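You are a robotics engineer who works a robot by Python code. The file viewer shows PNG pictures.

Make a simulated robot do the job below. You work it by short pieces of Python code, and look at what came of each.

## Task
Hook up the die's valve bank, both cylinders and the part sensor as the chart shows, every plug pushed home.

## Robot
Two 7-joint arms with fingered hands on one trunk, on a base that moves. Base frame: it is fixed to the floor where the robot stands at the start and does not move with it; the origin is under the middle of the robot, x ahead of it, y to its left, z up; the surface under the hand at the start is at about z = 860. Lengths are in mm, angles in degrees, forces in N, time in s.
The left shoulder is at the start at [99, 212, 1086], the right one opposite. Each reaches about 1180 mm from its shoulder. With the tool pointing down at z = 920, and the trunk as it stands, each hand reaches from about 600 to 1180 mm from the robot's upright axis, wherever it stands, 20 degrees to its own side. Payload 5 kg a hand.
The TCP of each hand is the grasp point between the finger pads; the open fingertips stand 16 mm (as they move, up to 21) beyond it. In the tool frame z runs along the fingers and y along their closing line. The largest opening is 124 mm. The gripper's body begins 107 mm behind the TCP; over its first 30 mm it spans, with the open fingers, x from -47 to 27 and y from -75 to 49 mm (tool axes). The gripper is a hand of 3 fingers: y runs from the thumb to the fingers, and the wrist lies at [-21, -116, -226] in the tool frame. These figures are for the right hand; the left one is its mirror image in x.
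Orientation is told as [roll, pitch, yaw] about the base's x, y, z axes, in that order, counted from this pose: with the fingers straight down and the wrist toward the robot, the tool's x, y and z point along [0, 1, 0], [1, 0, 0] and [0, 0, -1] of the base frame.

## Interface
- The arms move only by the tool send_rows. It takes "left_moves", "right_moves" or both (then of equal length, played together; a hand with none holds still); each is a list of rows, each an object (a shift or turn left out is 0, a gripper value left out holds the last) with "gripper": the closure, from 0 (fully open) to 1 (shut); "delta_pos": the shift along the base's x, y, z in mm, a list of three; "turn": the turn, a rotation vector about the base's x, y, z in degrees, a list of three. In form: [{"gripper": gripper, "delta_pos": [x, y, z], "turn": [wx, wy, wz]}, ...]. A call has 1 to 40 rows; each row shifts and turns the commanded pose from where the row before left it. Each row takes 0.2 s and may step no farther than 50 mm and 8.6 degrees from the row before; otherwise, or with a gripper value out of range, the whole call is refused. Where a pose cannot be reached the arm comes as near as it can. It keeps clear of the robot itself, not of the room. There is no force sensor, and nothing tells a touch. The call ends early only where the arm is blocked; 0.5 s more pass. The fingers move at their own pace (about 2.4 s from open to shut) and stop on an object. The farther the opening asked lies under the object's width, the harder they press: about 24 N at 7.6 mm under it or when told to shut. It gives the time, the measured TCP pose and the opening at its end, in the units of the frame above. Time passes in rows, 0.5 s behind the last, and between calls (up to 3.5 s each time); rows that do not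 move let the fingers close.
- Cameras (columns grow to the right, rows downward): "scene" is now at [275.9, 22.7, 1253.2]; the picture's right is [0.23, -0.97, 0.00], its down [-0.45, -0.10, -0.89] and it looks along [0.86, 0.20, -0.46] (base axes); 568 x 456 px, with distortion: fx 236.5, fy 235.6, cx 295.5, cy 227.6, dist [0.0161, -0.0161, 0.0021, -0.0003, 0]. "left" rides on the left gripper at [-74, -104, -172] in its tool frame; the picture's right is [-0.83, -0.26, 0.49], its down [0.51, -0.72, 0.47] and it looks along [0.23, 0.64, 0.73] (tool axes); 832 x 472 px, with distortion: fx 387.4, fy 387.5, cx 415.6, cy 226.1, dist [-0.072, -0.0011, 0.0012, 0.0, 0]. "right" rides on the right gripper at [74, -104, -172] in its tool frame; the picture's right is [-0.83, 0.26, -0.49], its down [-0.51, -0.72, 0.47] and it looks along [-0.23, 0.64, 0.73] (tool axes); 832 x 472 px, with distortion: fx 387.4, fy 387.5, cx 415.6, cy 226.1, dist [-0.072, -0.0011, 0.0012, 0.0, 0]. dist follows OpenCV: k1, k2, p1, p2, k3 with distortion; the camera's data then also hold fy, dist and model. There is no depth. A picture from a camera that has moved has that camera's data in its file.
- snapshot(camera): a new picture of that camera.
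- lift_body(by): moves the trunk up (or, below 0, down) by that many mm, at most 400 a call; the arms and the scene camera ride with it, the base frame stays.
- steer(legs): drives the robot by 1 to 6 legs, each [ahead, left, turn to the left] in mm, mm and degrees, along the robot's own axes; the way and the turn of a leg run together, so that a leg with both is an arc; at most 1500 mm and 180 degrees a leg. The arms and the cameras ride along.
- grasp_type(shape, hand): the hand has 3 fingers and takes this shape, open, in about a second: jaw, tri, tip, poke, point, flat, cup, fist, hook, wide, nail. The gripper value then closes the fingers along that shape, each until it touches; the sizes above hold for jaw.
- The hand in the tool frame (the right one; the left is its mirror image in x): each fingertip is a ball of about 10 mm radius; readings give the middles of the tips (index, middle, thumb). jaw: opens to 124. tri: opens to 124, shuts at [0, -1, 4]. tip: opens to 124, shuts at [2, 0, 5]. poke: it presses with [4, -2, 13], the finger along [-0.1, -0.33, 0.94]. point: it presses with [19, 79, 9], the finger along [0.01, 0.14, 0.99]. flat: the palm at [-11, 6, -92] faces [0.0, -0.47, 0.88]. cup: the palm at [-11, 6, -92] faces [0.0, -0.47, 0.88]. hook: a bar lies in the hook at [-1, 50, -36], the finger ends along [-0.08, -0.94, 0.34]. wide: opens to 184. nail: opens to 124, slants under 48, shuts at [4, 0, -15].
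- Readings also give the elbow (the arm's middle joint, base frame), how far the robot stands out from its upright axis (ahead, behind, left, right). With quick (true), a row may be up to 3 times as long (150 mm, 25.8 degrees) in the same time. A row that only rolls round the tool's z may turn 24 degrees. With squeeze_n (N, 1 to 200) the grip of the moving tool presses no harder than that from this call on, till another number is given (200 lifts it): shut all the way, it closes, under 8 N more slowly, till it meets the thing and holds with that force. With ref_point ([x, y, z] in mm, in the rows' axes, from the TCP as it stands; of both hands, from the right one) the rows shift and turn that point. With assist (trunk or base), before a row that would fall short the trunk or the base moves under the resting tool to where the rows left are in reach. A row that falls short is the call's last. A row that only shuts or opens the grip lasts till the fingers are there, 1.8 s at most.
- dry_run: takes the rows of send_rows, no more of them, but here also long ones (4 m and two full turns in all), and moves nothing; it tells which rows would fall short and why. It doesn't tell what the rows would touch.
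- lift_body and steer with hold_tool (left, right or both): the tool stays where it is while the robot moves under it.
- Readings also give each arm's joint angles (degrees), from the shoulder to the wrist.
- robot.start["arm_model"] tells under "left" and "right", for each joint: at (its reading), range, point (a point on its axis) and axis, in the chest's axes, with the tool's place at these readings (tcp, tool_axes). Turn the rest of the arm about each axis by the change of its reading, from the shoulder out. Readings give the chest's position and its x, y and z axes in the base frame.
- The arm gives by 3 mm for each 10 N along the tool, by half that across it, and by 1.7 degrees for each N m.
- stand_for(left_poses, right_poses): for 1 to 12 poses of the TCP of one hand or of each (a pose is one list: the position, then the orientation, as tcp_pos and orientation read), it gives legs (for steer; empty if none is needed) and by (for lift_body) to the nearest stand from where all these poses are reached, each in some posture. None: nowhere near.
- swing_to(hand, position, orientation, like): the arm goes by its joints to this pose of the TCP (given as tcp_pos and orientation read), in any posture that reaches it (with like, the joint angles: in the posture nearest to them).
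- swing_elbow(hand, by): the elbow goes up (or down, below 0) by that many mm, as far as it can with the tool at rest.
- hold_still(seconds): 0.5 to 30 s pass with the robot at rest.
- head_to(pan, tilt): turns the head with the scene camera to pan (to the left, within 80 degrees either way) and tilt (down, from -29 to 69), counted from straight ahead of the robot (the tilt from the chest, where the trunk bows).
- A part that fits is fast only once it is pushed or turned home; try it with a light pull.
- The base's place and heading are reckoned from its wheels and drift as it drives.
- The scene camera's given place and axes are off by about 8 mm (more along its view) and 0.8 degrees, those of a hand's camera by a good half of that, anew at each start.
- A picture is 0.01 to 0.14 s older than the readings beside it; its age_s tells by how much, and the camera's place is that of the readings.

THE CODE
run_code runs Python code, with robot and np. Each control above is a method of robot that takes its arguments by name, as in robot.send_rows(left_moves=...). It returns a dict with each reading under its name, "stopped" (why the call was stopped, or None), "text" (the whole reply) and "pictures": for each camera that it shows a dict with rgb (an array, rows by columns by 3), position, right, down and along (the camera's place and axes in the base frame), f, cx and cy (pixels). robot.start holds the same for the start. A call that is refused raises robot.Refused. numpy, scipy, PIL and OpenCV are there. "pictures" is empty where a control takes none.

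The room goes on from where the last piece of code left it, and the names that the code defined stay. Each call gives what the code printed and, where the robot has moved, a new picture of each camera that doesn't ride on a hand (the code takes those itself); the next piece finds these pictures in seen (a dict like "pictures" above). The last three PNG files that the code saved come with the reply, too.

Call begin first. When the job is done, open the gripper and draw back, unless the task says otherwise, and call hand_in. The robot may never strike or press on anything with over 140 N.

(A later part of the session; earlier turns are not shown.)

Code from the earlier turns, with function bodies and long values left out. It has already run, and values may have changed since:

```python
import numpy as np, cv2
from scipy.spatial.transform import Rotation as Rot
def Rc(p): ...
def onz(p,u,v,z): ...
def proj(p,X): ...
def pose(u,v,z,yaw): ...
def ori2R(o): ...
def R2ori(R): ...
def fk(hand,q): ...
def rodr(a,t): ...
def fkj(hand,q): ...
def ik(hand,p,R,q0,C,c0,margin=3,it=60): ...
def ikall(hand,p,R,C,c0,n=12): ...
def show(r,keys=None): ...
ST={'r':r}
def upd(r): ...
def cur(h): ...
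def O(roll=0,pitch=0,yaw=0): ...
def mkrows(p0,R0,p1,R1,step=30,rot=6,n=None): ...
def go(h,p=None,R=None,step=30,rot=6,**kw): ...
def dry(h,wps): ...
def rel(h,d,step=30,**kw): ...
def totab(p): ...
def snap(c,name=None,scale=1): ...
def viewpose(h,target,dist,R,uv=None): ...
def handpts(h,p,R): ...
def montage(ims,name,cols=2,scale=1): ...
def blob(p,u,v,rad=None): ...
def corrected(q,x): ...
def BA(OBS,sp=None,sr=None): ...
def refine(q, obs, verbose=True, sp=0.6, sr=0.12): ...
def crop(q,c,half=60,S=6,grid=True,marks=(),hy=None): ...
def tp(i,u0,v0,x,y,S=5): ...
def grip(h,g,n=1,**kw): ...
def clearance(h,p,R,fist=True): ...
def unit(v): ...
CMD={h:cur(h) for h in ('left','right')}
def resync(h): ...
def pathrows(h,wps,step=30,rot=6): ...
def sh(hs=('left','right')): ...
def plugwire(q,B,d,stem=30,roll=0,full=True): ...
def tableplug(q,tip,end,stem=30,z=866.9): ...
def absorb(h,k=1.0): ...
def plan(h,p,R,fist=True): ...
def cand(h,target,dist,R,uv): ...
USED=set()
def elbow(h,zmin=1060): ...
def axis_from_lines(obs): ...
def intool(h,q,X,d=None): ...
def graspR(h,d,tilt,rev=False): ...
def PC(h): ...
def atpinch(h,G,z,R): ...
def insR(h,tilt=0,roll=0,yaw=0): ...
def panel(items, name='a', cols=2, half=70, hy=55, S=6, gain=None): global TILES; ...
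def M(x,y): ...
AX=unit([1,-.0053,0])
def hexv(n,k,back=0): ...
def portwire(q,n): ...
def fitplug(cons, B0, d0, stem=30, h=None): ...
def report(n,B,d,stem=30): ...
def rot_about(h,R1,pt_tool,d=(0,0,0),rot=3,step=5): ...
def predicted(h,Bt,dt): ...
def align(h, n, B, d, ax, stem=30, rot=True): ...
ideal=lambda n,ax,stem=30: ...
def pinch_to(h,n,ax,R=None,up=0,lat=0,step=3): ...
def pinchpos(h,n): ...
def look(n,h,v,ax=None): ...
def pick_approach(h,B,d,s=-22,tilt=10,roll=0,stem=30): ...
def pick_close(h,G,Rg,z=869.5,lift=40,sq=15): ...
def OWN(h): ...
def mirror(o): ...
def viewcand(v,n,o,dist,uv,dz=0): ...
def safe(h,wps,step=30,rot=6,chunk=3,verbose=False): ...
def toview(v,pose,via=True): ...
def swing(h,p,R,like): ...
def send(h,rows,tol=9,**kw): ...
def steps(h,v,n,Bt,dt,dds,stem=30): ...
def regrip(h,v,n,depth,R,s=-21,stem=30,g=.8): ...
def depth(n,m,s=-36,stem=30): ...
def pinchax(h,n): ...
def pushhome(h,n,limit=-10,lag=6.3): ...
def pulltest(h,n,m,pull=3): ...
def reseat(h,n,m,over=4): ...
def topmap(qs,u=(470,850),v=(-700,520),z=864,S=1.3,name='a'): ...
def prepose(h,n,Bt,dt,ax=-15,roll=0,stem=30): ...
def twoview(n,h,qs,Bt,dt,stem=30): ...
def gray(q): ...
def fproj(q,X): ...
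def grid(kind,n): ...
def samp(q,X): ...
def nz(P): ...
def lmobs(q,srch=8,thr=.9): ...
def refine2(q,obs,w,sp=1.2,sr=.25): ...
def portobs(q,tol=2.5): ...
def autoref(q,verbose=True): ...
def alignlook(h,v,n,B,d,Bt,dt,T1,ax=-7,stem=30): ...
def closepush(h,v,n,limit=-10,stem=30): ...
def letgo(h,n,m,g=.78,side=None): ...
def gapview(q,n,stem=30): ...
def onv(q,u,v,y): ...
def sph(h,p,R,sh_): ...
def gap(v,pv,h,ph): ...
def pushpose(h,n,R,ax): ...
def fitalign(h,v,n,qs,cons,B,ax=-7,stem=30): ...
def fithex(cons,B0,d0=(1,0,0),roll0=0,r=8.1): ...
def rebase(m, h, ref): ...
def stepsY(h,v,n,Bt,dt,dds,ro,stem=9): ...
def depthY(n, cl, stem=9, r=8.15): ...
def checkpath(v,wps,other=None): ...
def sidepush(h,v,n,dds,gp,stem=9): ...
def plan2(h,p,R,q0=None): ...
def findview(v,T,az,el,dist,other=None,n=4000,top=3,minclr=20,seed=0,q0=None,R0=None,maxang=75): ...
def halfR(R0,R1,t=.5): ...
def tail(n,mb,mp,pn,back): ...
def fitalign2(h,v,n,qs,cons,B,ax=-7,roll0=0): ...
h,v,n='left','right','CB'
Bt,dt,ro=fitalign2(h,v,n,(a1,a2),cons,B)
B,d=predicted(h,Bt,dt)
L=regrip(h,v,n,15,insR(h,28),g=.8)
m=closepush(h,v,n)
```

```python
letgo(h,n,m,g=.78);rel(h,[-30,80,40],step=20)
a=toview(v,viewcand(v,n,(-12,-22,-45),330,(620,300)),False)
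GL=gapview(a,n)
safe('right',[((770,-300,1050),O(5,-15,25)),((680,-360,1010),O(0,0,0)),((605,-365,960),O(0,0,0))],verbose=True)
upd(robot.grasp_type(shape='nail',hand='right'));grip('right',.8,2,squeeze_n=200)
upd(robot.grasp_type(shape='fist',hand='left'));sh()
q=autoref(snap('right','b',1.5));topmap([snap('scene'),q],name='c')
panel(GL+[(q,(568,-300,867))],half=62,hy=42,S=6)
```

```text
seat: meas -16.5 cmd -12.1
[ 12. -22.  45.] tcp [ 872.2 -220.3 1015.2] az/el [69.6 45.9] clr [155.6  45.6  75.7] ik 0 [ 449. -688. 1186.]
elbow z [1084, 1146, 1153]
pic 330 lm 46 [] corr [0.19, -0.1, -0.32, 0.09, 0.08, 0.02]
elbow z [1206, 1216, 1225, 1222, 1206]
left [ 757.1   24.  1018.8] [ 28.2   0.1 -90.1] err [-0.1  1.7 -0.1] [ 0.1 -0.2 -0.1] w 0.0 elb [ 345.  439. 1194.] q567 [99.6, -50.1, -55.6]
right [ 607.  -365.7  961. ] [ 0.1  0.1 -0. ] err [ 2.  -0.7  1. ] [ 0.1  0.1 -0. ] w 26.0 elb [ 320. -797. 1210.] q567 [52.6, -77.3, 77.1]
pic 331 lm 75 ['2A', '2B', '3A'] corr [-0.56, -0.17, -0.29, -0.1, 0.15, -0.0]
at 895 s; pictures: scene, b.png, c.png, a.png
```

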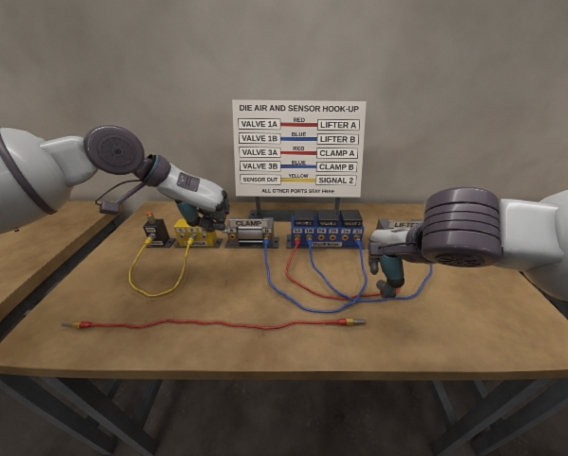

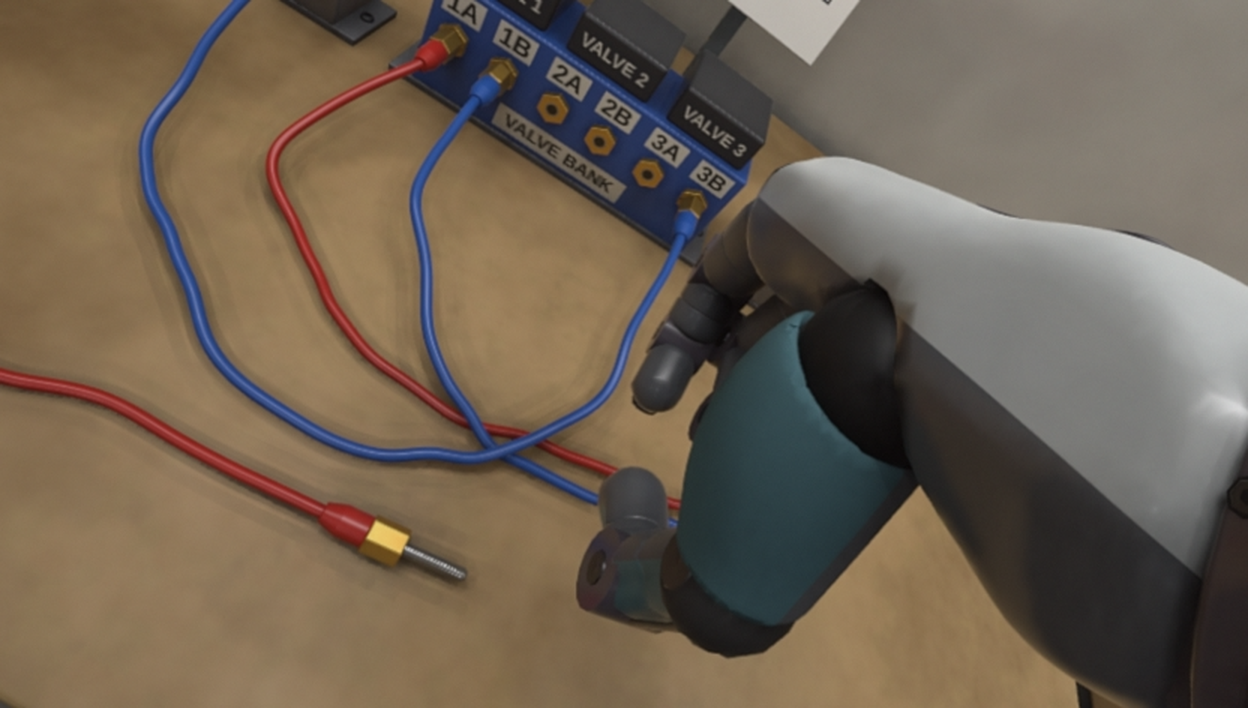

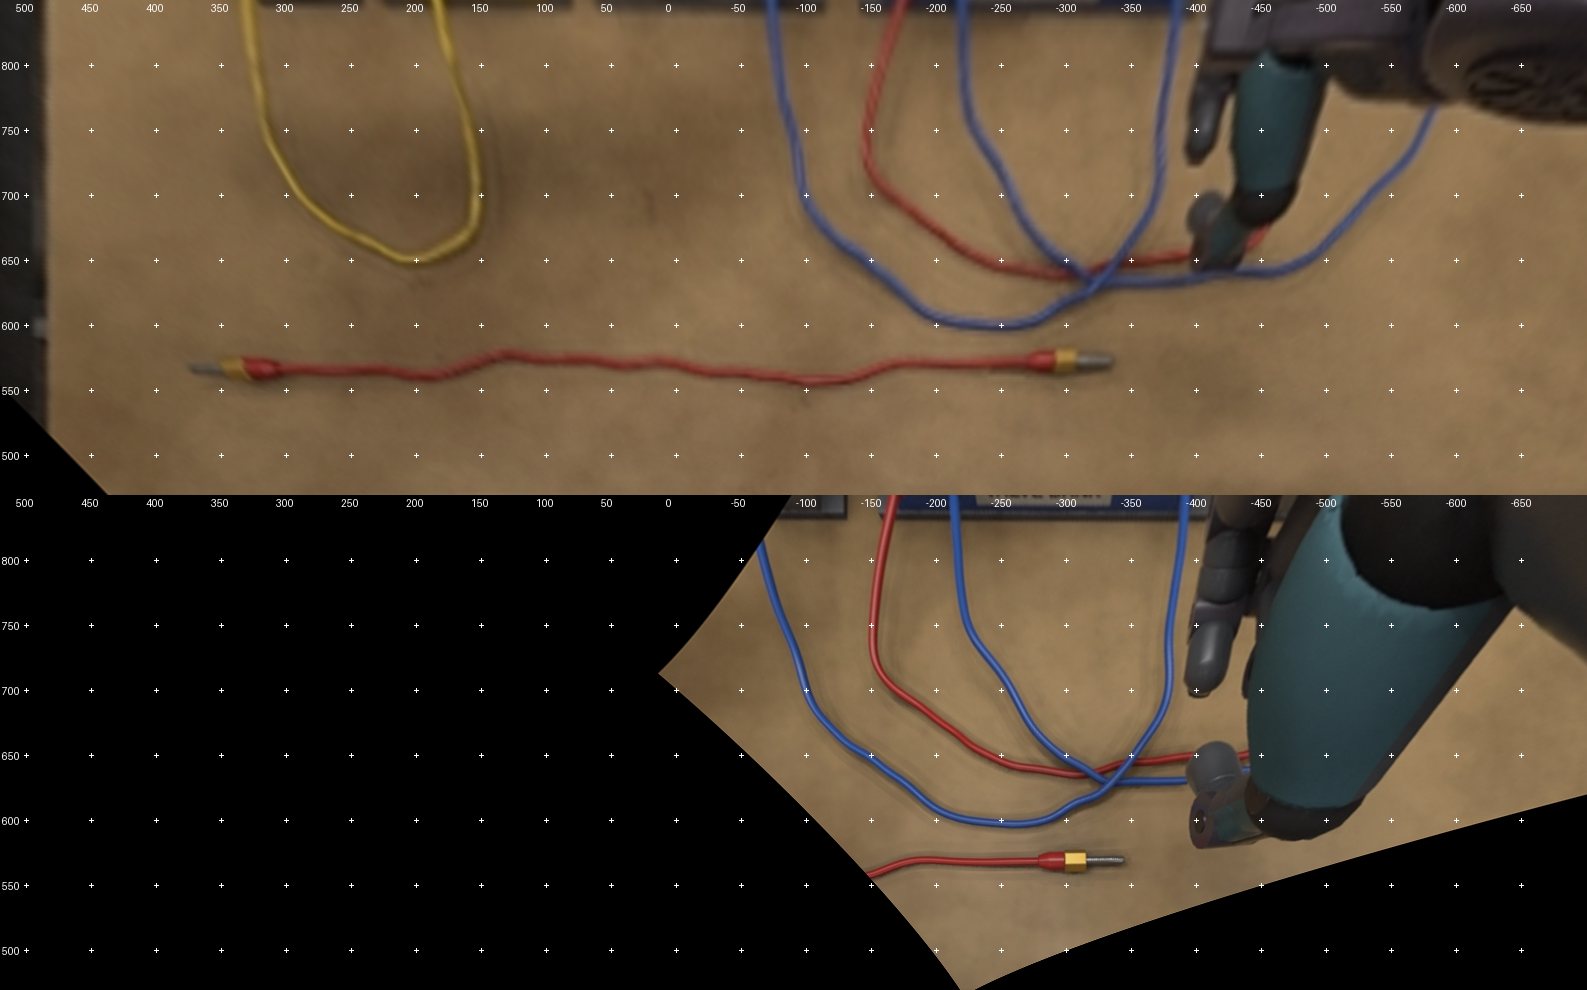

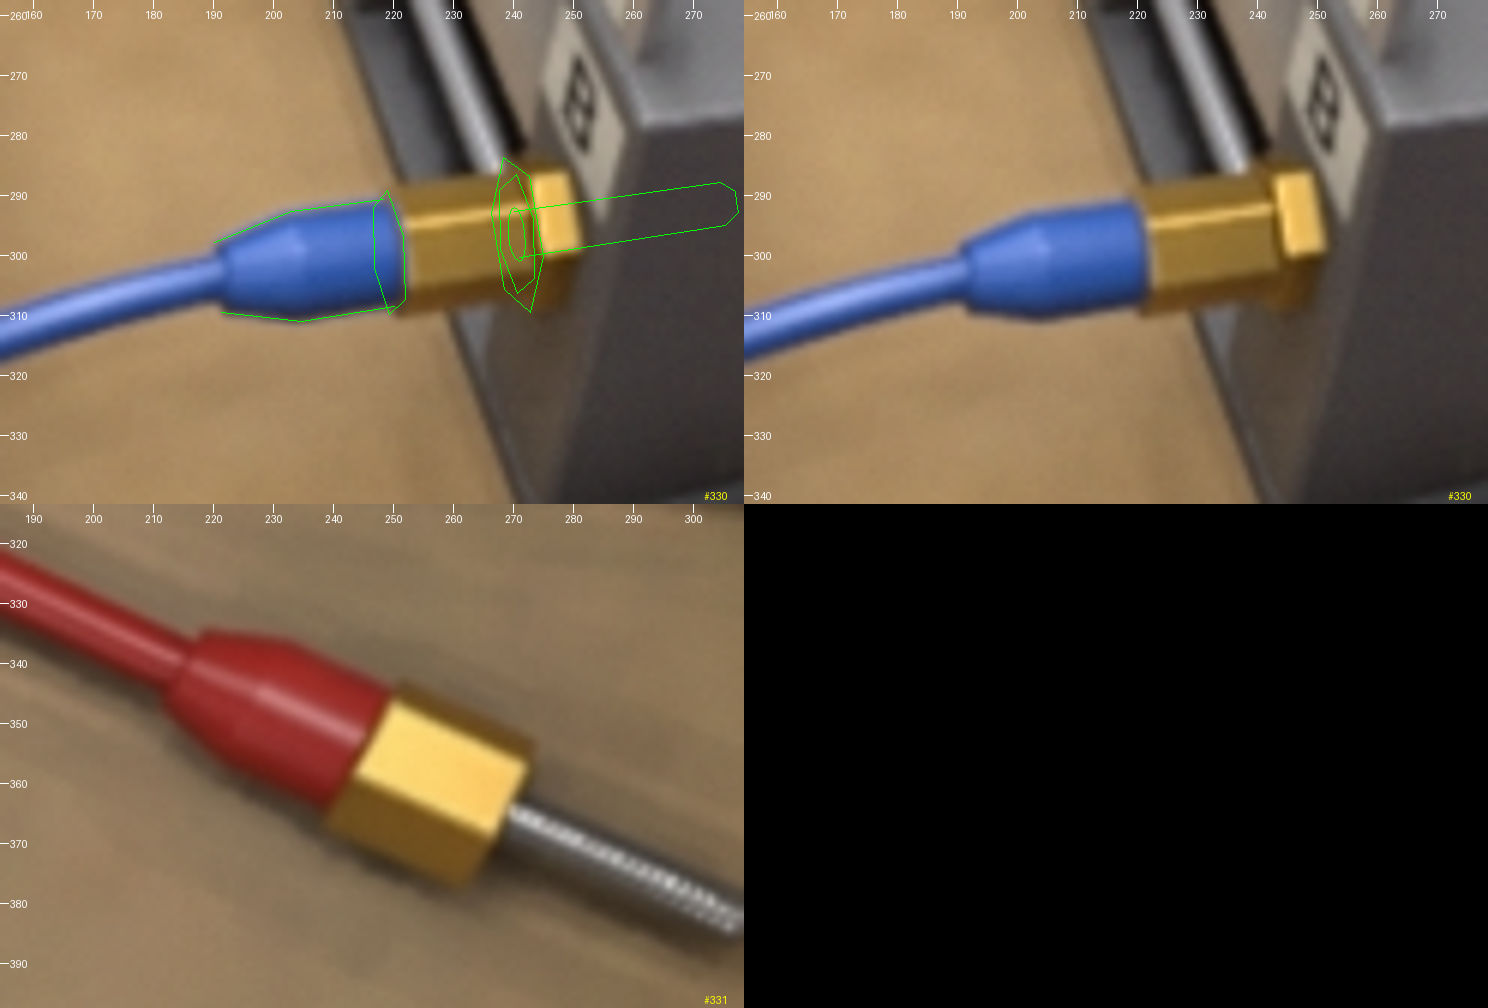

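```python
h,v,n='right','left','3A'
panel([(q,(568,-315,867))],half=80,hy=55,cols=1)
B0=onz(*M(0,0),867)
E=(215.0+0.0,341.0)
print(onz(q,215,340.5,866.9),onz(q,311.5,384.5,866.9))
B,d=tableplug(q,(311.3,384.5),(215.0,340.7),stem=30)
grip(h,.82,2)
Rg=Rot.from_rotvec(d*4,degrees=True).as_matrix()@graspR(h,d,10)
r=dry(h,[(atpinch(h,B-22*d,935,Rg),Rg),(atpinch(h,B-22*d,869,Rg),Rg)])
if 'every row' in r['text']:
    G,Rg,q0=pick_approach(h,B,d,s=-22,tilt=10,roll=4)
    panel([(q0,B-10*d,plugwire(q0,B,d,30)+[proj(q0,[G,G+[0,0,20]])])],half=130,hy=100,cols=1,S=5);print(ST['r'][h+'_fingertips'])
```

```text
[ 568.1 -278.6  866.9] [ 569.1 -345.2  866.9]
B [ 568.6 -314.8  866.9] dir -89.1 len 66.4
every row is in reach
right fingertips at the last pose, as now bent (base frame): [[652.0, -105.0, 870.0], [629.0, -123.0, 913.0], [612.0, -120.0, 869.0]]
right [ 571.2 -298.1  871.2] [-10.1  -4.    0.7] err [ 0.8  1.2 -0. ] [-0.1 -0.  -0.2] w 21.7 elb [ 419. -715. 1162.] q567 [34.3, -92.6, 89.9]
[[4.8, 21.2, -14.1], [-13.0, -4.6, -56.9], [2.7, -22.1, -16.7]]
at 899 s; pictures: scene, a.png
```

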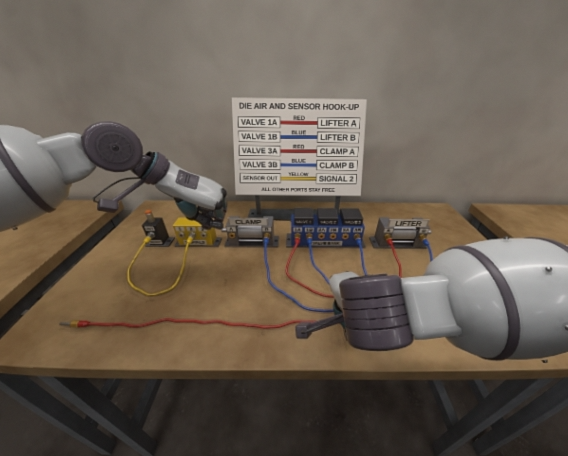

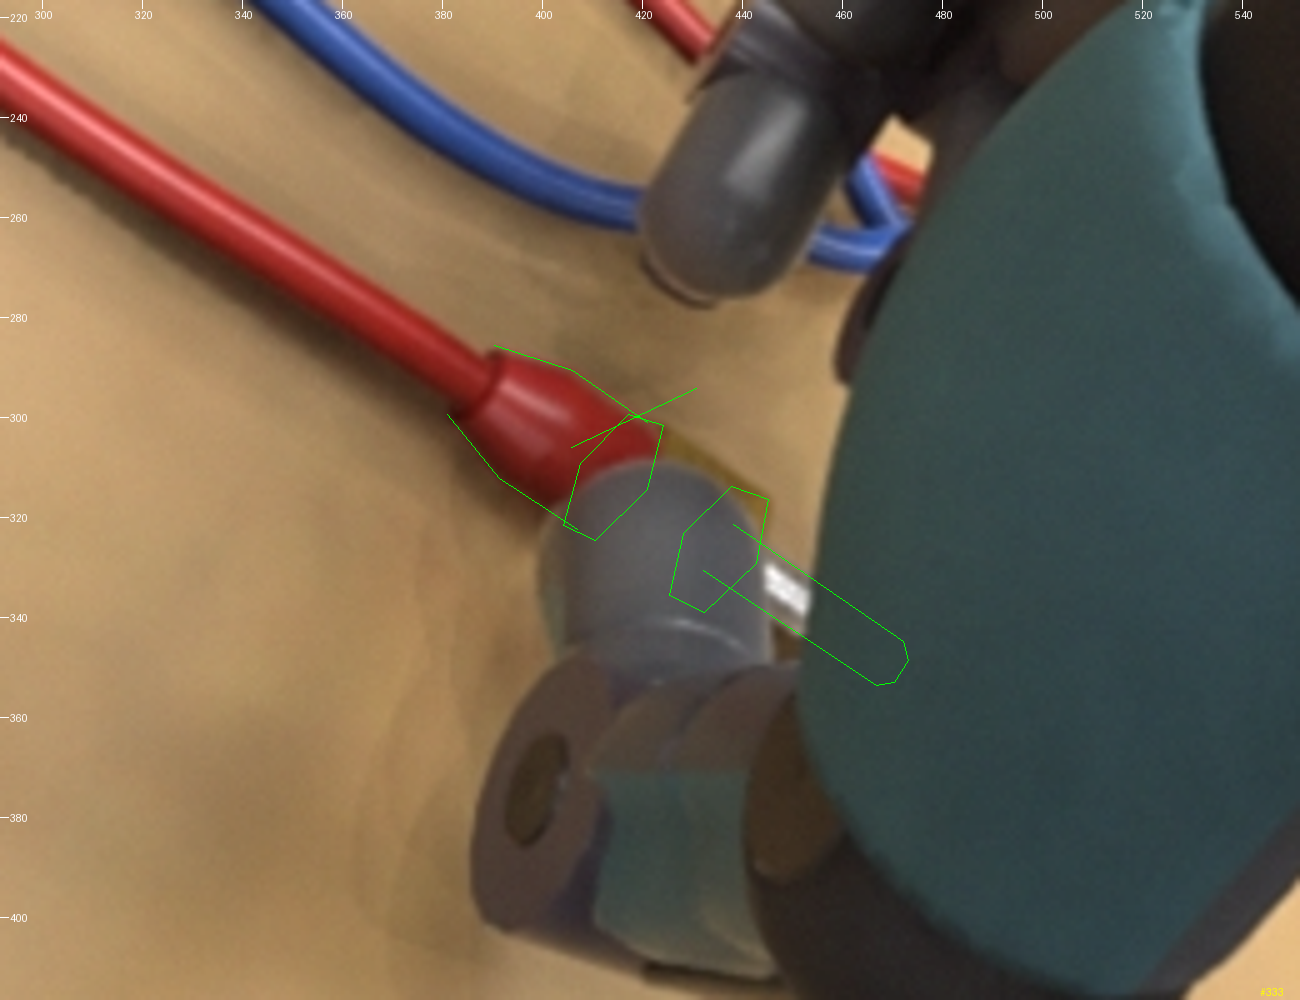

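```python
q1,q2=pick_close(h,G,Rg,z=869.8,lift=20)
Bt,dt=np.array([-17.2,-1.6,-11.3]),unit([-.986,0,-.165])
Bl,dl=predicted(h,Bt,dt)
panel([(q1,OWN(h),plugwire(q1,B,d,30)),(q2,OWN(h),plugwire(q2,Bl,dl,30))],half=70,hy=55)
p,R=prepose(h,n,Bt,dt,ax=-18,roll=-17,stem=30);print(p,R2ori(R))
wps=[((580,-320,950),graspR(h,[.1,-1,0],0)),((635,-345,965),graspR(h,[.7,-1,0],-3)),((690,-345,960),graspR(h,[1,-.4,0],-5)),((720,-338,945),R),(p-[15,0,-15],R),(p,R)]
dry(h,wps+[pushpose(h,n,insR(h,36,-26),-18)])
for o,dist,uv in (((0,-38,-30),305,(630,300)),((6,-45,-6),305,(670,300)),((8,-44,-12),305,(650,300))):
    pv=viewcand(v,n,o,dist,uv);print(gap(v,pv,h,(p,R)),gap(v,pv,h,pushpose(h,n,insR(h,36,-26),-36)))
```

```text
right [ 573.2 -300.2  857.4] [-10.   -4.2   0.9] err [ 2.8 -0.9  2.4] [ 0.  -0.2  0. ] w 21.9 elb [ 417. -716. 1148.] q567 [32.2, -92.1, 90.3]
widths 12.6 11.6 7.6 [[6.0, 14.1, -14.7], [-13.2, -3.8, -69.1], [2.8, -15.7, -15.8]]
right [ 570.  -299.   876.2] [-10.   -4.2   0.8] err [-0.4  0.3  1.2] [ 0.  -0.2 -0.1] w 7.6 elb [ 417. -721. 1163.] q567 [34.4, -92.8, 89.8]
[ 762.5 -339.1  901. ] [ 9.5 17.  89.7]
every row is in reach
right fingertips at the last pose, as now bent (base frame): [[872.0, -75.0, 901.0], [853.0, -72.0, 959.0], [881.0, -98.0, 917.0]]
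[  0. -38. -30.] tcp [ 804.9 -212.1 1007.7] az/el [-37.9  33.8] clr [137.9  54.8 152.3] ik 0 [ 427.  309. 1013.]
40 50
[  6. -45.  -6.] tcp [ 741.5 -215.2 1016.1] az/el [-11.3  29.2] clr [141.  105.2 217.7] ik 0 [444. 223. 951.]
42 38
[  8. -44. -12.] tcp [ 747.9 -222.3 1015.6] az/el [-13.   29.3] clr [141.2  99.6 211.4] ik 0 [444. 233. 959.]
35 31
at 904 s; pictures: scene, a.png
```

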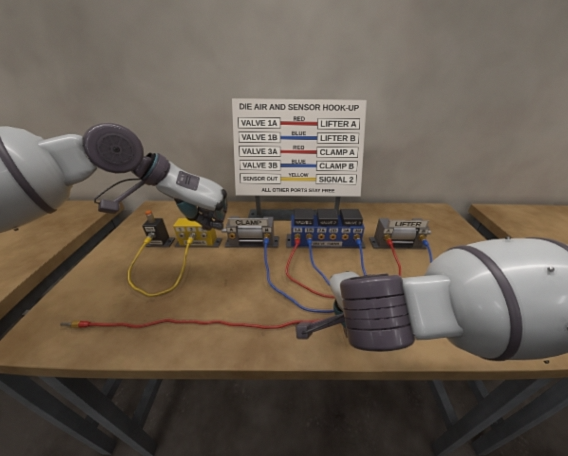

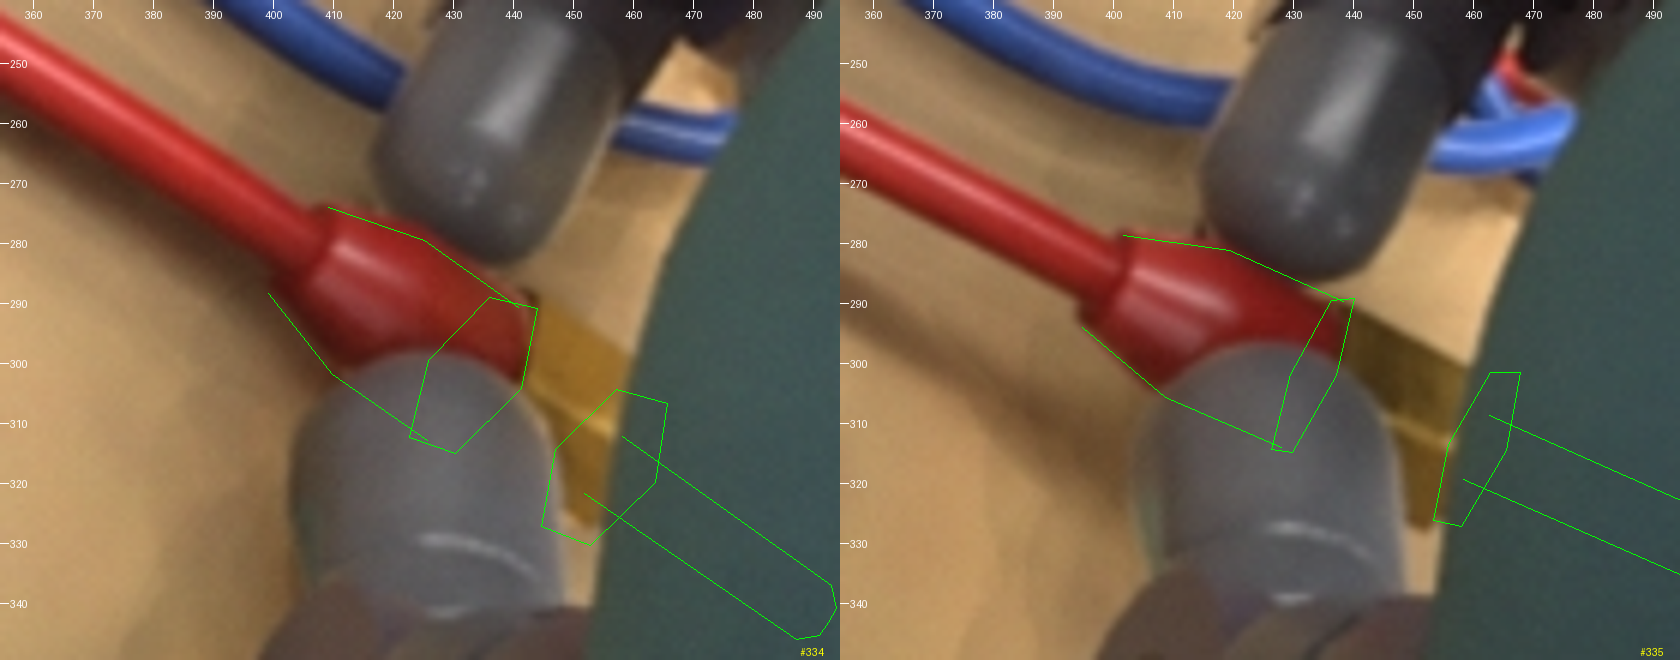

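```python
send(h,pathrows(h,wps,step=12,rot=4));sh(h)
pm=viewcand(v,n,(0,-38,-30),305,(630,300));pr=viewcand(v,n,(6,-45,-6),305,(670,300))
w2=[((760,-20,1060),O(15,-12,-60)),((770,-100,1055),O(3,-28,-35))];checkpath(v,w2+[pm],(h,CMD[h]));dry(v,w2+[pm])
safe(v,w2,verbose=True);elbow(v,1180);safe(v,[pm],verbose=True);upd(robot.hold_still(seconds=.5));a1=autoref(snap(v));elbow(v,1120);a2=toview(v,pr,False);sh()
B,d=twoview(n,h,(a1,a2),Bt,dt)
```

```text
right [ 764.6 -338.1  900.8] [ 9.4 16.8 89.9] err [ 2.1  0.9 -0.2] [ 0.2 -0.1  0.2] w 7.1 elb [ 470. -656. 1188.] q567 [110.7, -77.1, -46.6]
[  0. -38. -30.] tcp [ 804.9 -212.1 1007.7] az/el [-37.9  33.8] clr [137.9  54.8 152.3] ik 0 [ 430.  311. 1014.]
[  6. -45.  -6.] tcp [ 741.5 -215.2 1016.1] az/el [-11.3  29.2] clr [141.  105.2 217.7] ik 0 [449. 225. 953.]
path clr 55 gap 40
every row is in reach
left fingertips at the last pose, as now bent (base frame): [[784.0, 34.0, 1059.0], [788.0, 57.0, 1057.0], [828.0, 6.0, 1038.0]]
elbow z [1196, 1204, 1181, 1150]
elbow z [1126, 1088]
pic 336 lm 92 ['2A'] corr [0.81, -0.49, -0.02, -0.11, -0.05, -0.08]
elbow z [1084, 1069]
pic 337 lm 116 [] corr [0.95, -0.44, -1.55, -0.08, -0.09, 0.11]
left [ 742.1 -217.5 1015.1] [  6.4 -44.8  -6.2] err [ 0.6 -2.3 -1. ] [0.3 0.2 0.1] w 0.0 elb [ 490.  249. 1070.] q567 [-7.1, -92.9, 81.1]
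right [ 765.4 -338.3  901.6] [ 9.7 16.8 90.1] err [2.9 0.8 0.6] [0.2 0.2 0.3] w 7.1 elb [ 474. -656. 1182.] q567 [110.9, -77.6, -46.6]
tip-port: ax -15.0 lat 1.07 up 0.43 | yaw 0.3 pitch -0.2
at 923 s; pictures: scene, a.png
```

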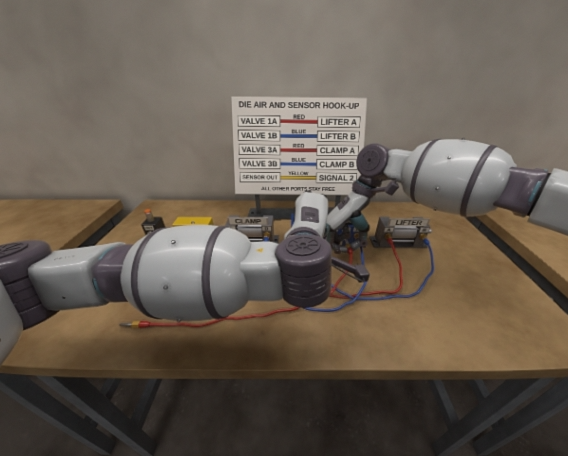

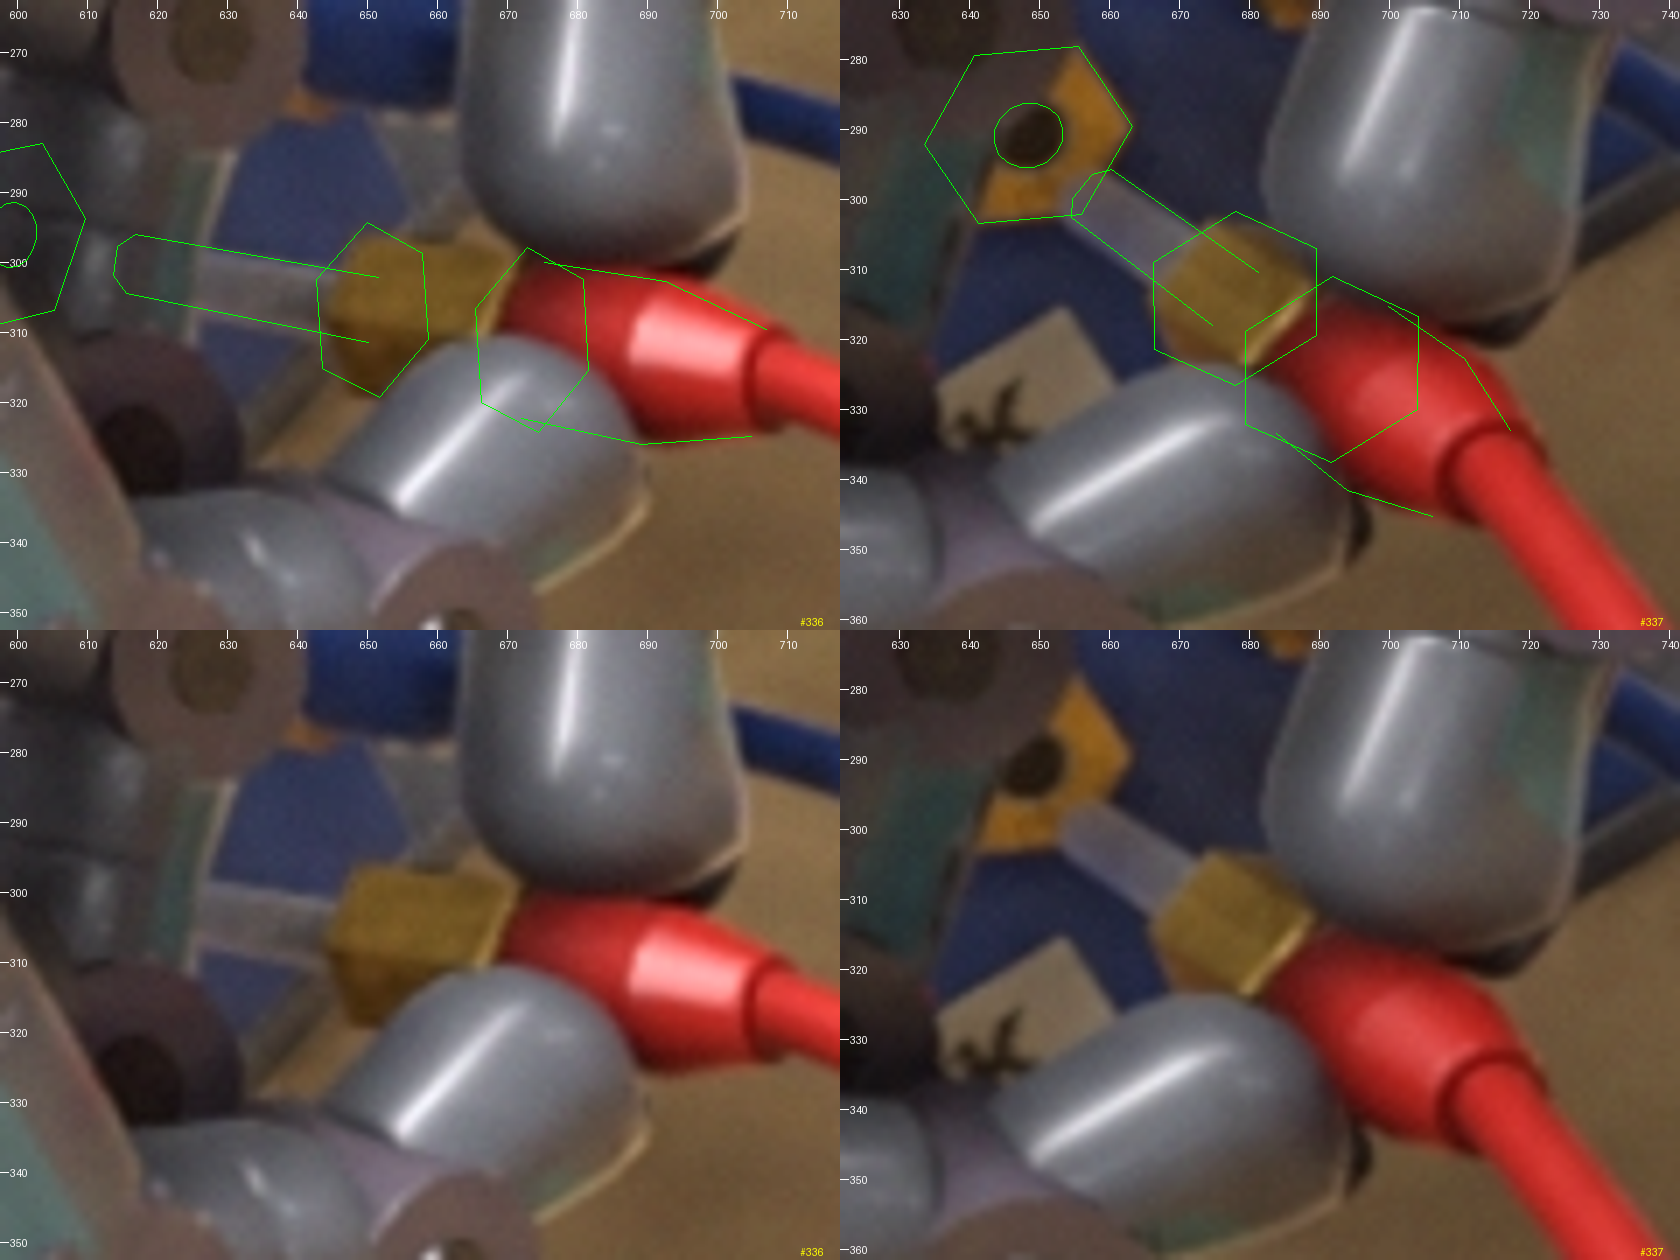

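```python
cons=[(27,M(1092,838)),(('v',0,120),M(1212,852)),(('v',0,60),M(1148,935)),(('v',-16,120),M(1310,912)),(('v',-16,60),M(1245,993)),(-36,M(1492,1100)),
      ('ax',M(240,922)),(('v',0,120),M(355,866)),(('v',0,60),M(325,955)),(('v',-16,120),M(520,878)),(-36,M(770,1008))]
Bt,dt,ro=fitalign2(h,v,n,(a1,a2),cons,B,roll0=-15)
```

```text
res [0.0, 0.2, 0.2, -0.1, -0.4, -0.1, 0.2, 0.1, 0.2, 0.1, -0.1, 0.1, 0.1, -0.1, -0.1, -0.6, -0.3, 0.7, -0.1, -0.3, 0.3] roll -20.4 r 8.42
tip-port: ax -15.7 lat 2.06 up -0.36 | yaw 2.5 pitch -0.6
[-16.7  -1.5 -10.6] [-98.5   3.7 -16.9]
right [ 773.2 -338.3  902.1] [ 9.2 16.8 87.2] err [1.9 0.8 1.2] [0.2 0.3 0. ] w 6.7 elb [ 474. -653. 1186.] q567 [110.2, -76.5, -44.8]
pic 338 lm 116 ['3A'] corr [0.83, -0.44, -1.57, -0.08, -0.1, 0.11]
tip-port: ax -8.0 lat -0.28 up 0.54 | yaw -0.3 pitch -0.1
at 924 s; pictures: scene, a.png
```

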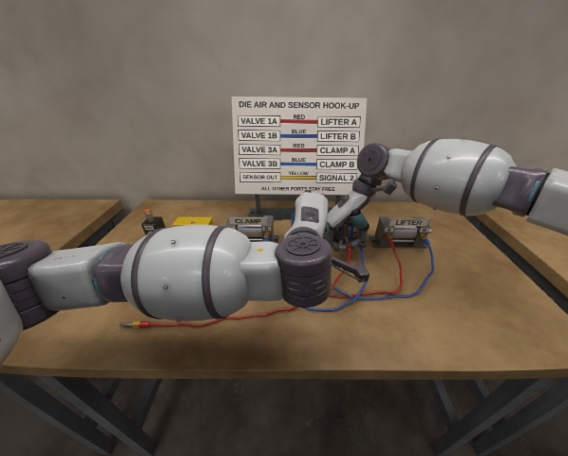

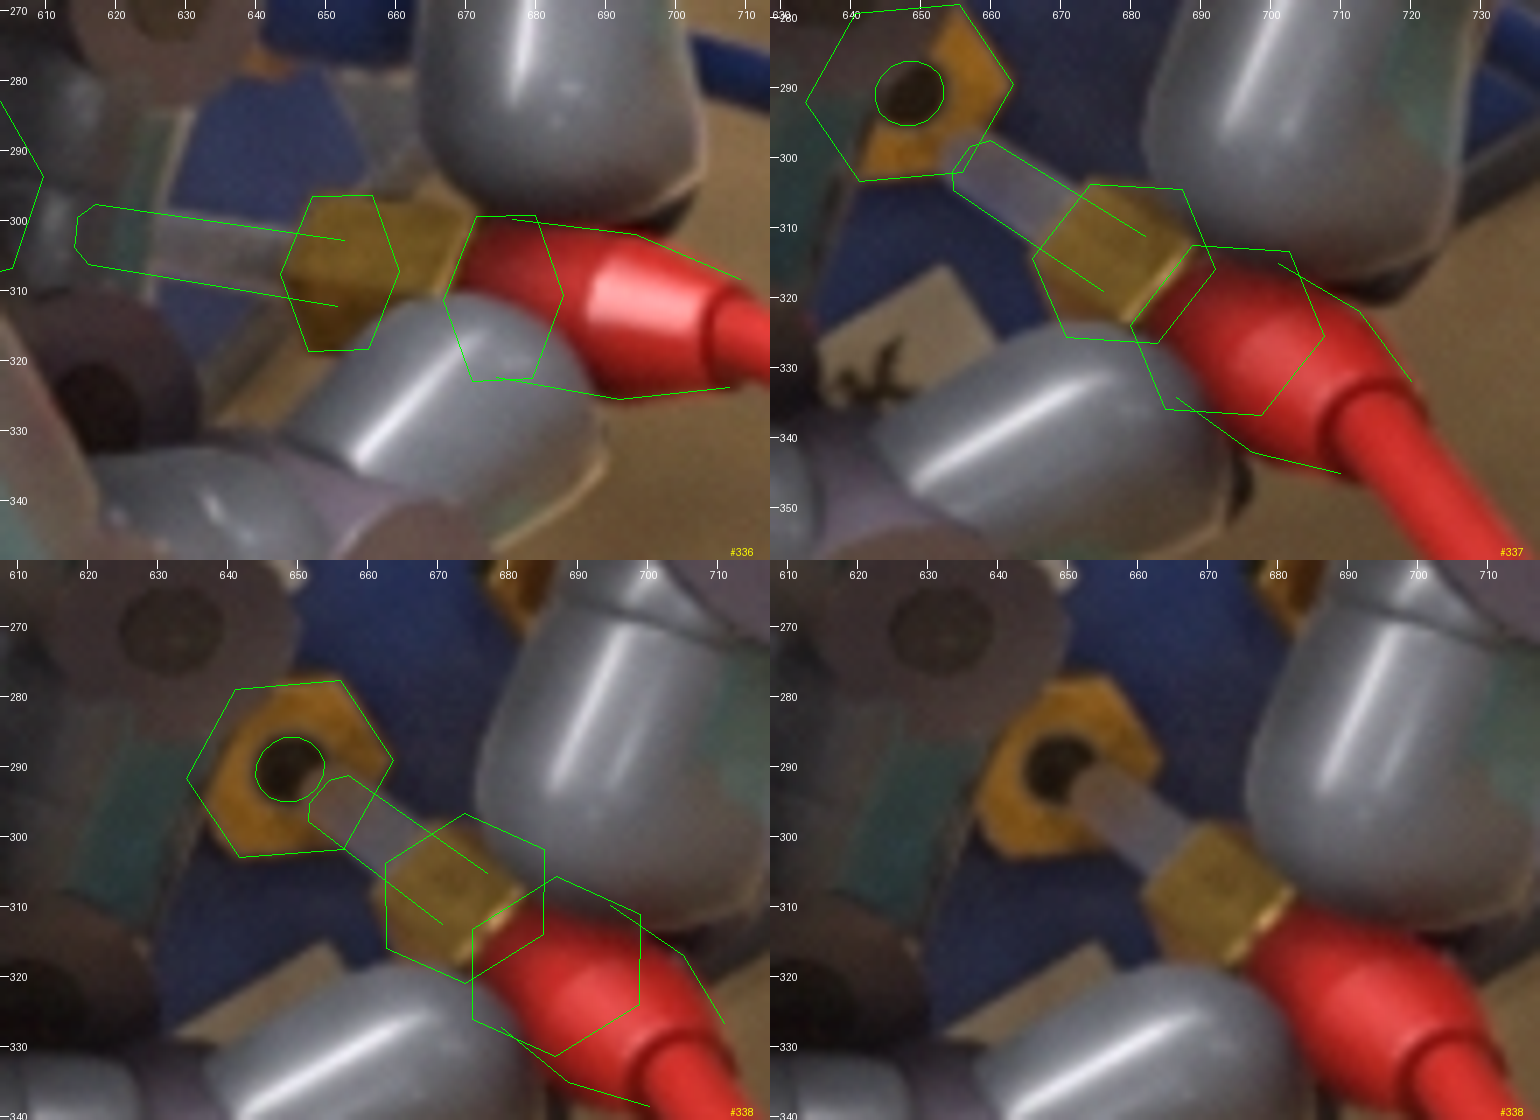

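```python
USED.add(n);rel(h,[2,0,-.5],step=2);steps(h,v,n,Bt,dt,(9,6,5));print(ST['r'][h+'_fingertips'])
```

```text
tip-port: ax 3.2 lat -1.75 up -0.38 | yaw -0.3 pitch -0.0
  err [ 2.1 -0.7  0.7] w 6.7
tip-port: ax 9.6 lat -0.64 up -1.08 | yaw -0.3 pitch -0.0
  err [2.5 0.4 0. ] w 6.7
tip-port: ax 13.0 lat -1.15 up -0.08 | yaw -0.2 pitch -0.0
  err [ 0.9 -0.2  1. ] w 6.8
[[5.5, 13.1, -13.5], [-12.9, -3.0, -70.4], [3.0, -15.0, -17.6]]
at 929 s; pictures: scene, a.png
```

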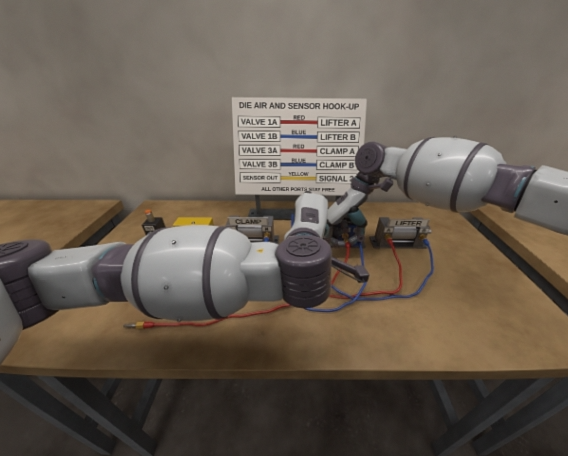

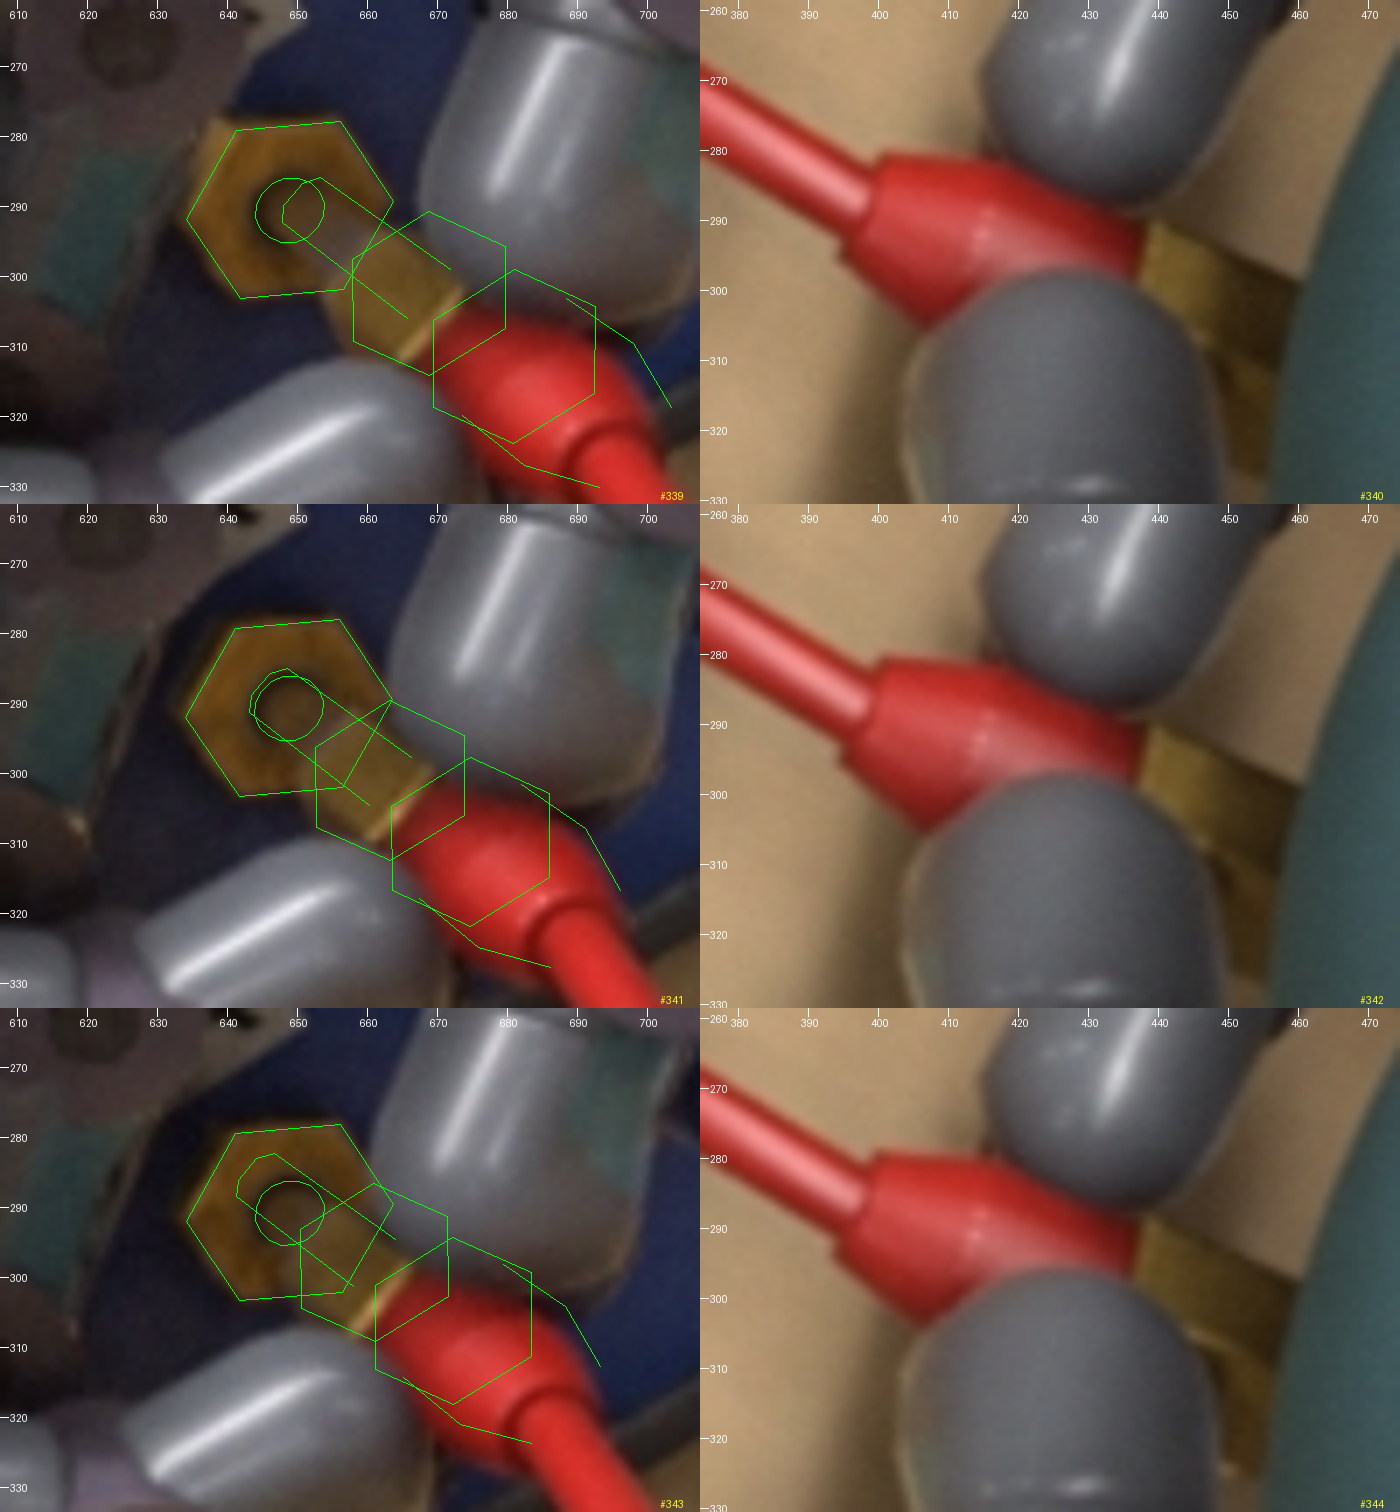

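```python
rel(h,AX*3.5,step=1.5);B,d=predicted(h,Bt,dt);report(n,B,d);print(ST['r'][h+'_fingertips'])
print('gap',gap(v,CMD[v],h,pushpose(h,n,insR(h,36,-26),-36)))
L=regrip(h,v,n,15,insR(h,36,-26),g=.82);panel(L);sh()
```

```text
tip-port: ax 15.3 lat -1.64 up -0.28 | yaw -0.2 pitch -0.0
[[5.5, 13.1, -13.5], [-12.9, -3.0, -70.4], [3.0, -15.0, -17.6]]
gap 38
pinch [-33.7   0.8   0.9] cmd [-36.   0.  -0.] w 22.8
left [ 741.2 -214.2 1015.4] [  6.4 -44.8  -6.2] err [-0.3  1.1 -0.7] [0.3 0.2 0.1] w 0.0 elb [ 494.  248. 1074.] q567 [-7.2, -92.8, 81.6]
right [ 807.9 -341.2  900.4] [-35.7  26.1  90.2] err [2.2 0.8 0.9] [-0.1  0.3  0.1] w 22.8 elb [ 429. -709. 1197.] q567 [69.9, -53.7, -44.2]
at 936 s; pictures: scene, a.png
```

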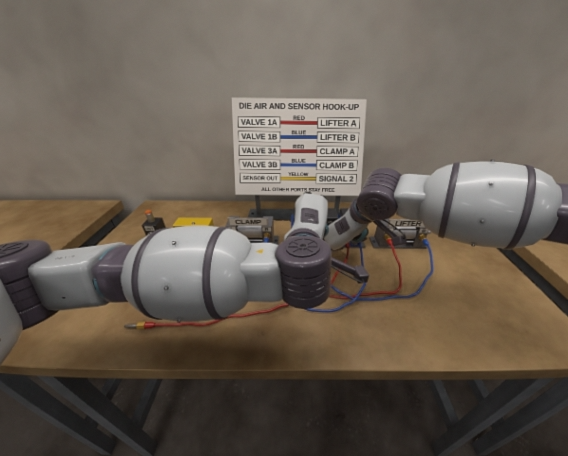

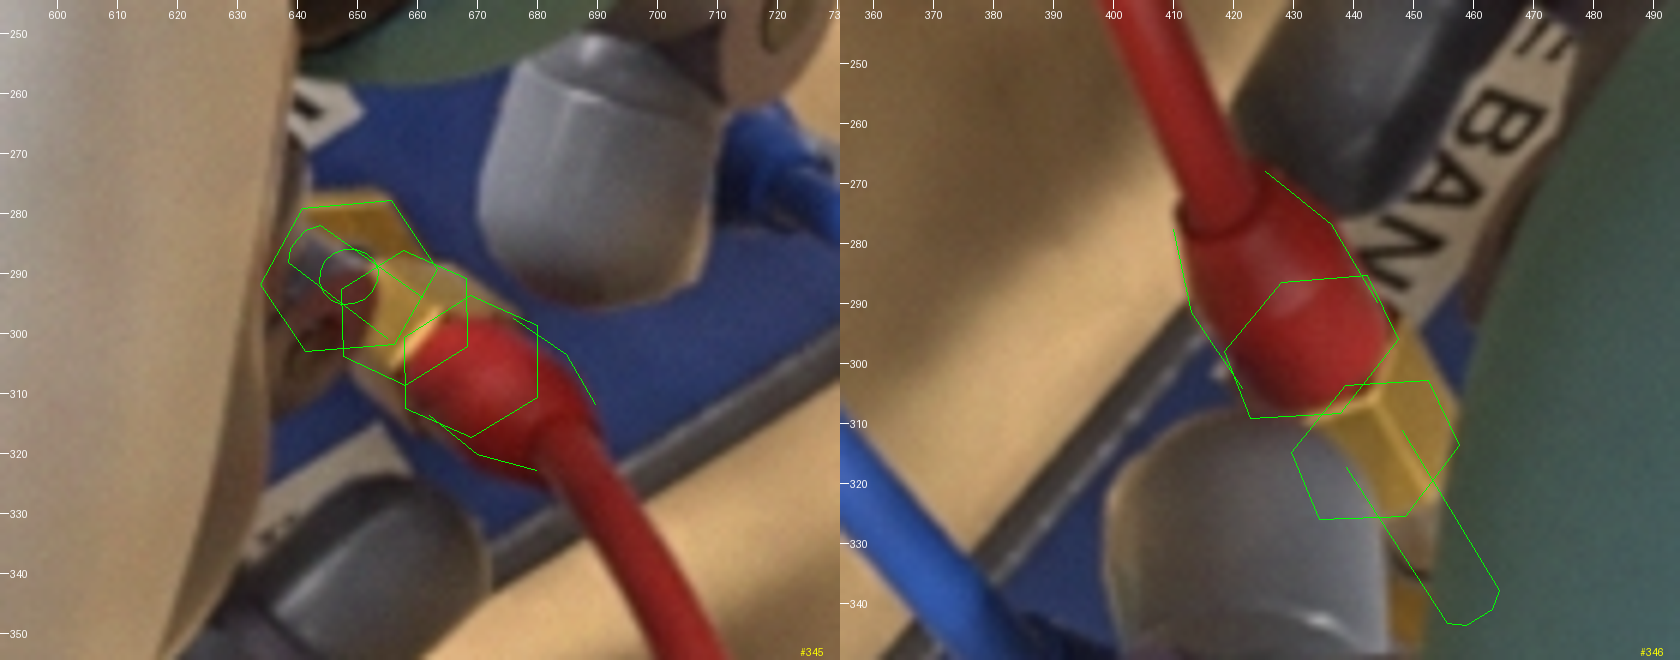

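```python
rel(h,[-2.2,0,-.5],step=2)
m=closepush(h,v,n,limit=-12)
```

```text
pinch [-37.4  -0.1  -0.3] cmd [-38.2  -0.   -0.5] w 9.3
[[6.3, 13.0, -14.6], [-12.8, -2.7, -69.8], [2.8, -15.4, -17.2]]
cmd,meas [(-38.2, -37.4), (-34.2, -33.5), (-30.2, -31.9), (-26.2, -29.7), (-24.2, -26.9), (-22.2, -23.0), (-20.2, -21.1), (-18.2, -21.2), (-16.2, -19.8), (-14.2, -19.5), (-12.2, -18.0), (-10.2, -17.2)]
pull: meas -19.2 cmd -20.8
at 950 s; pictures: scene, a.png
```

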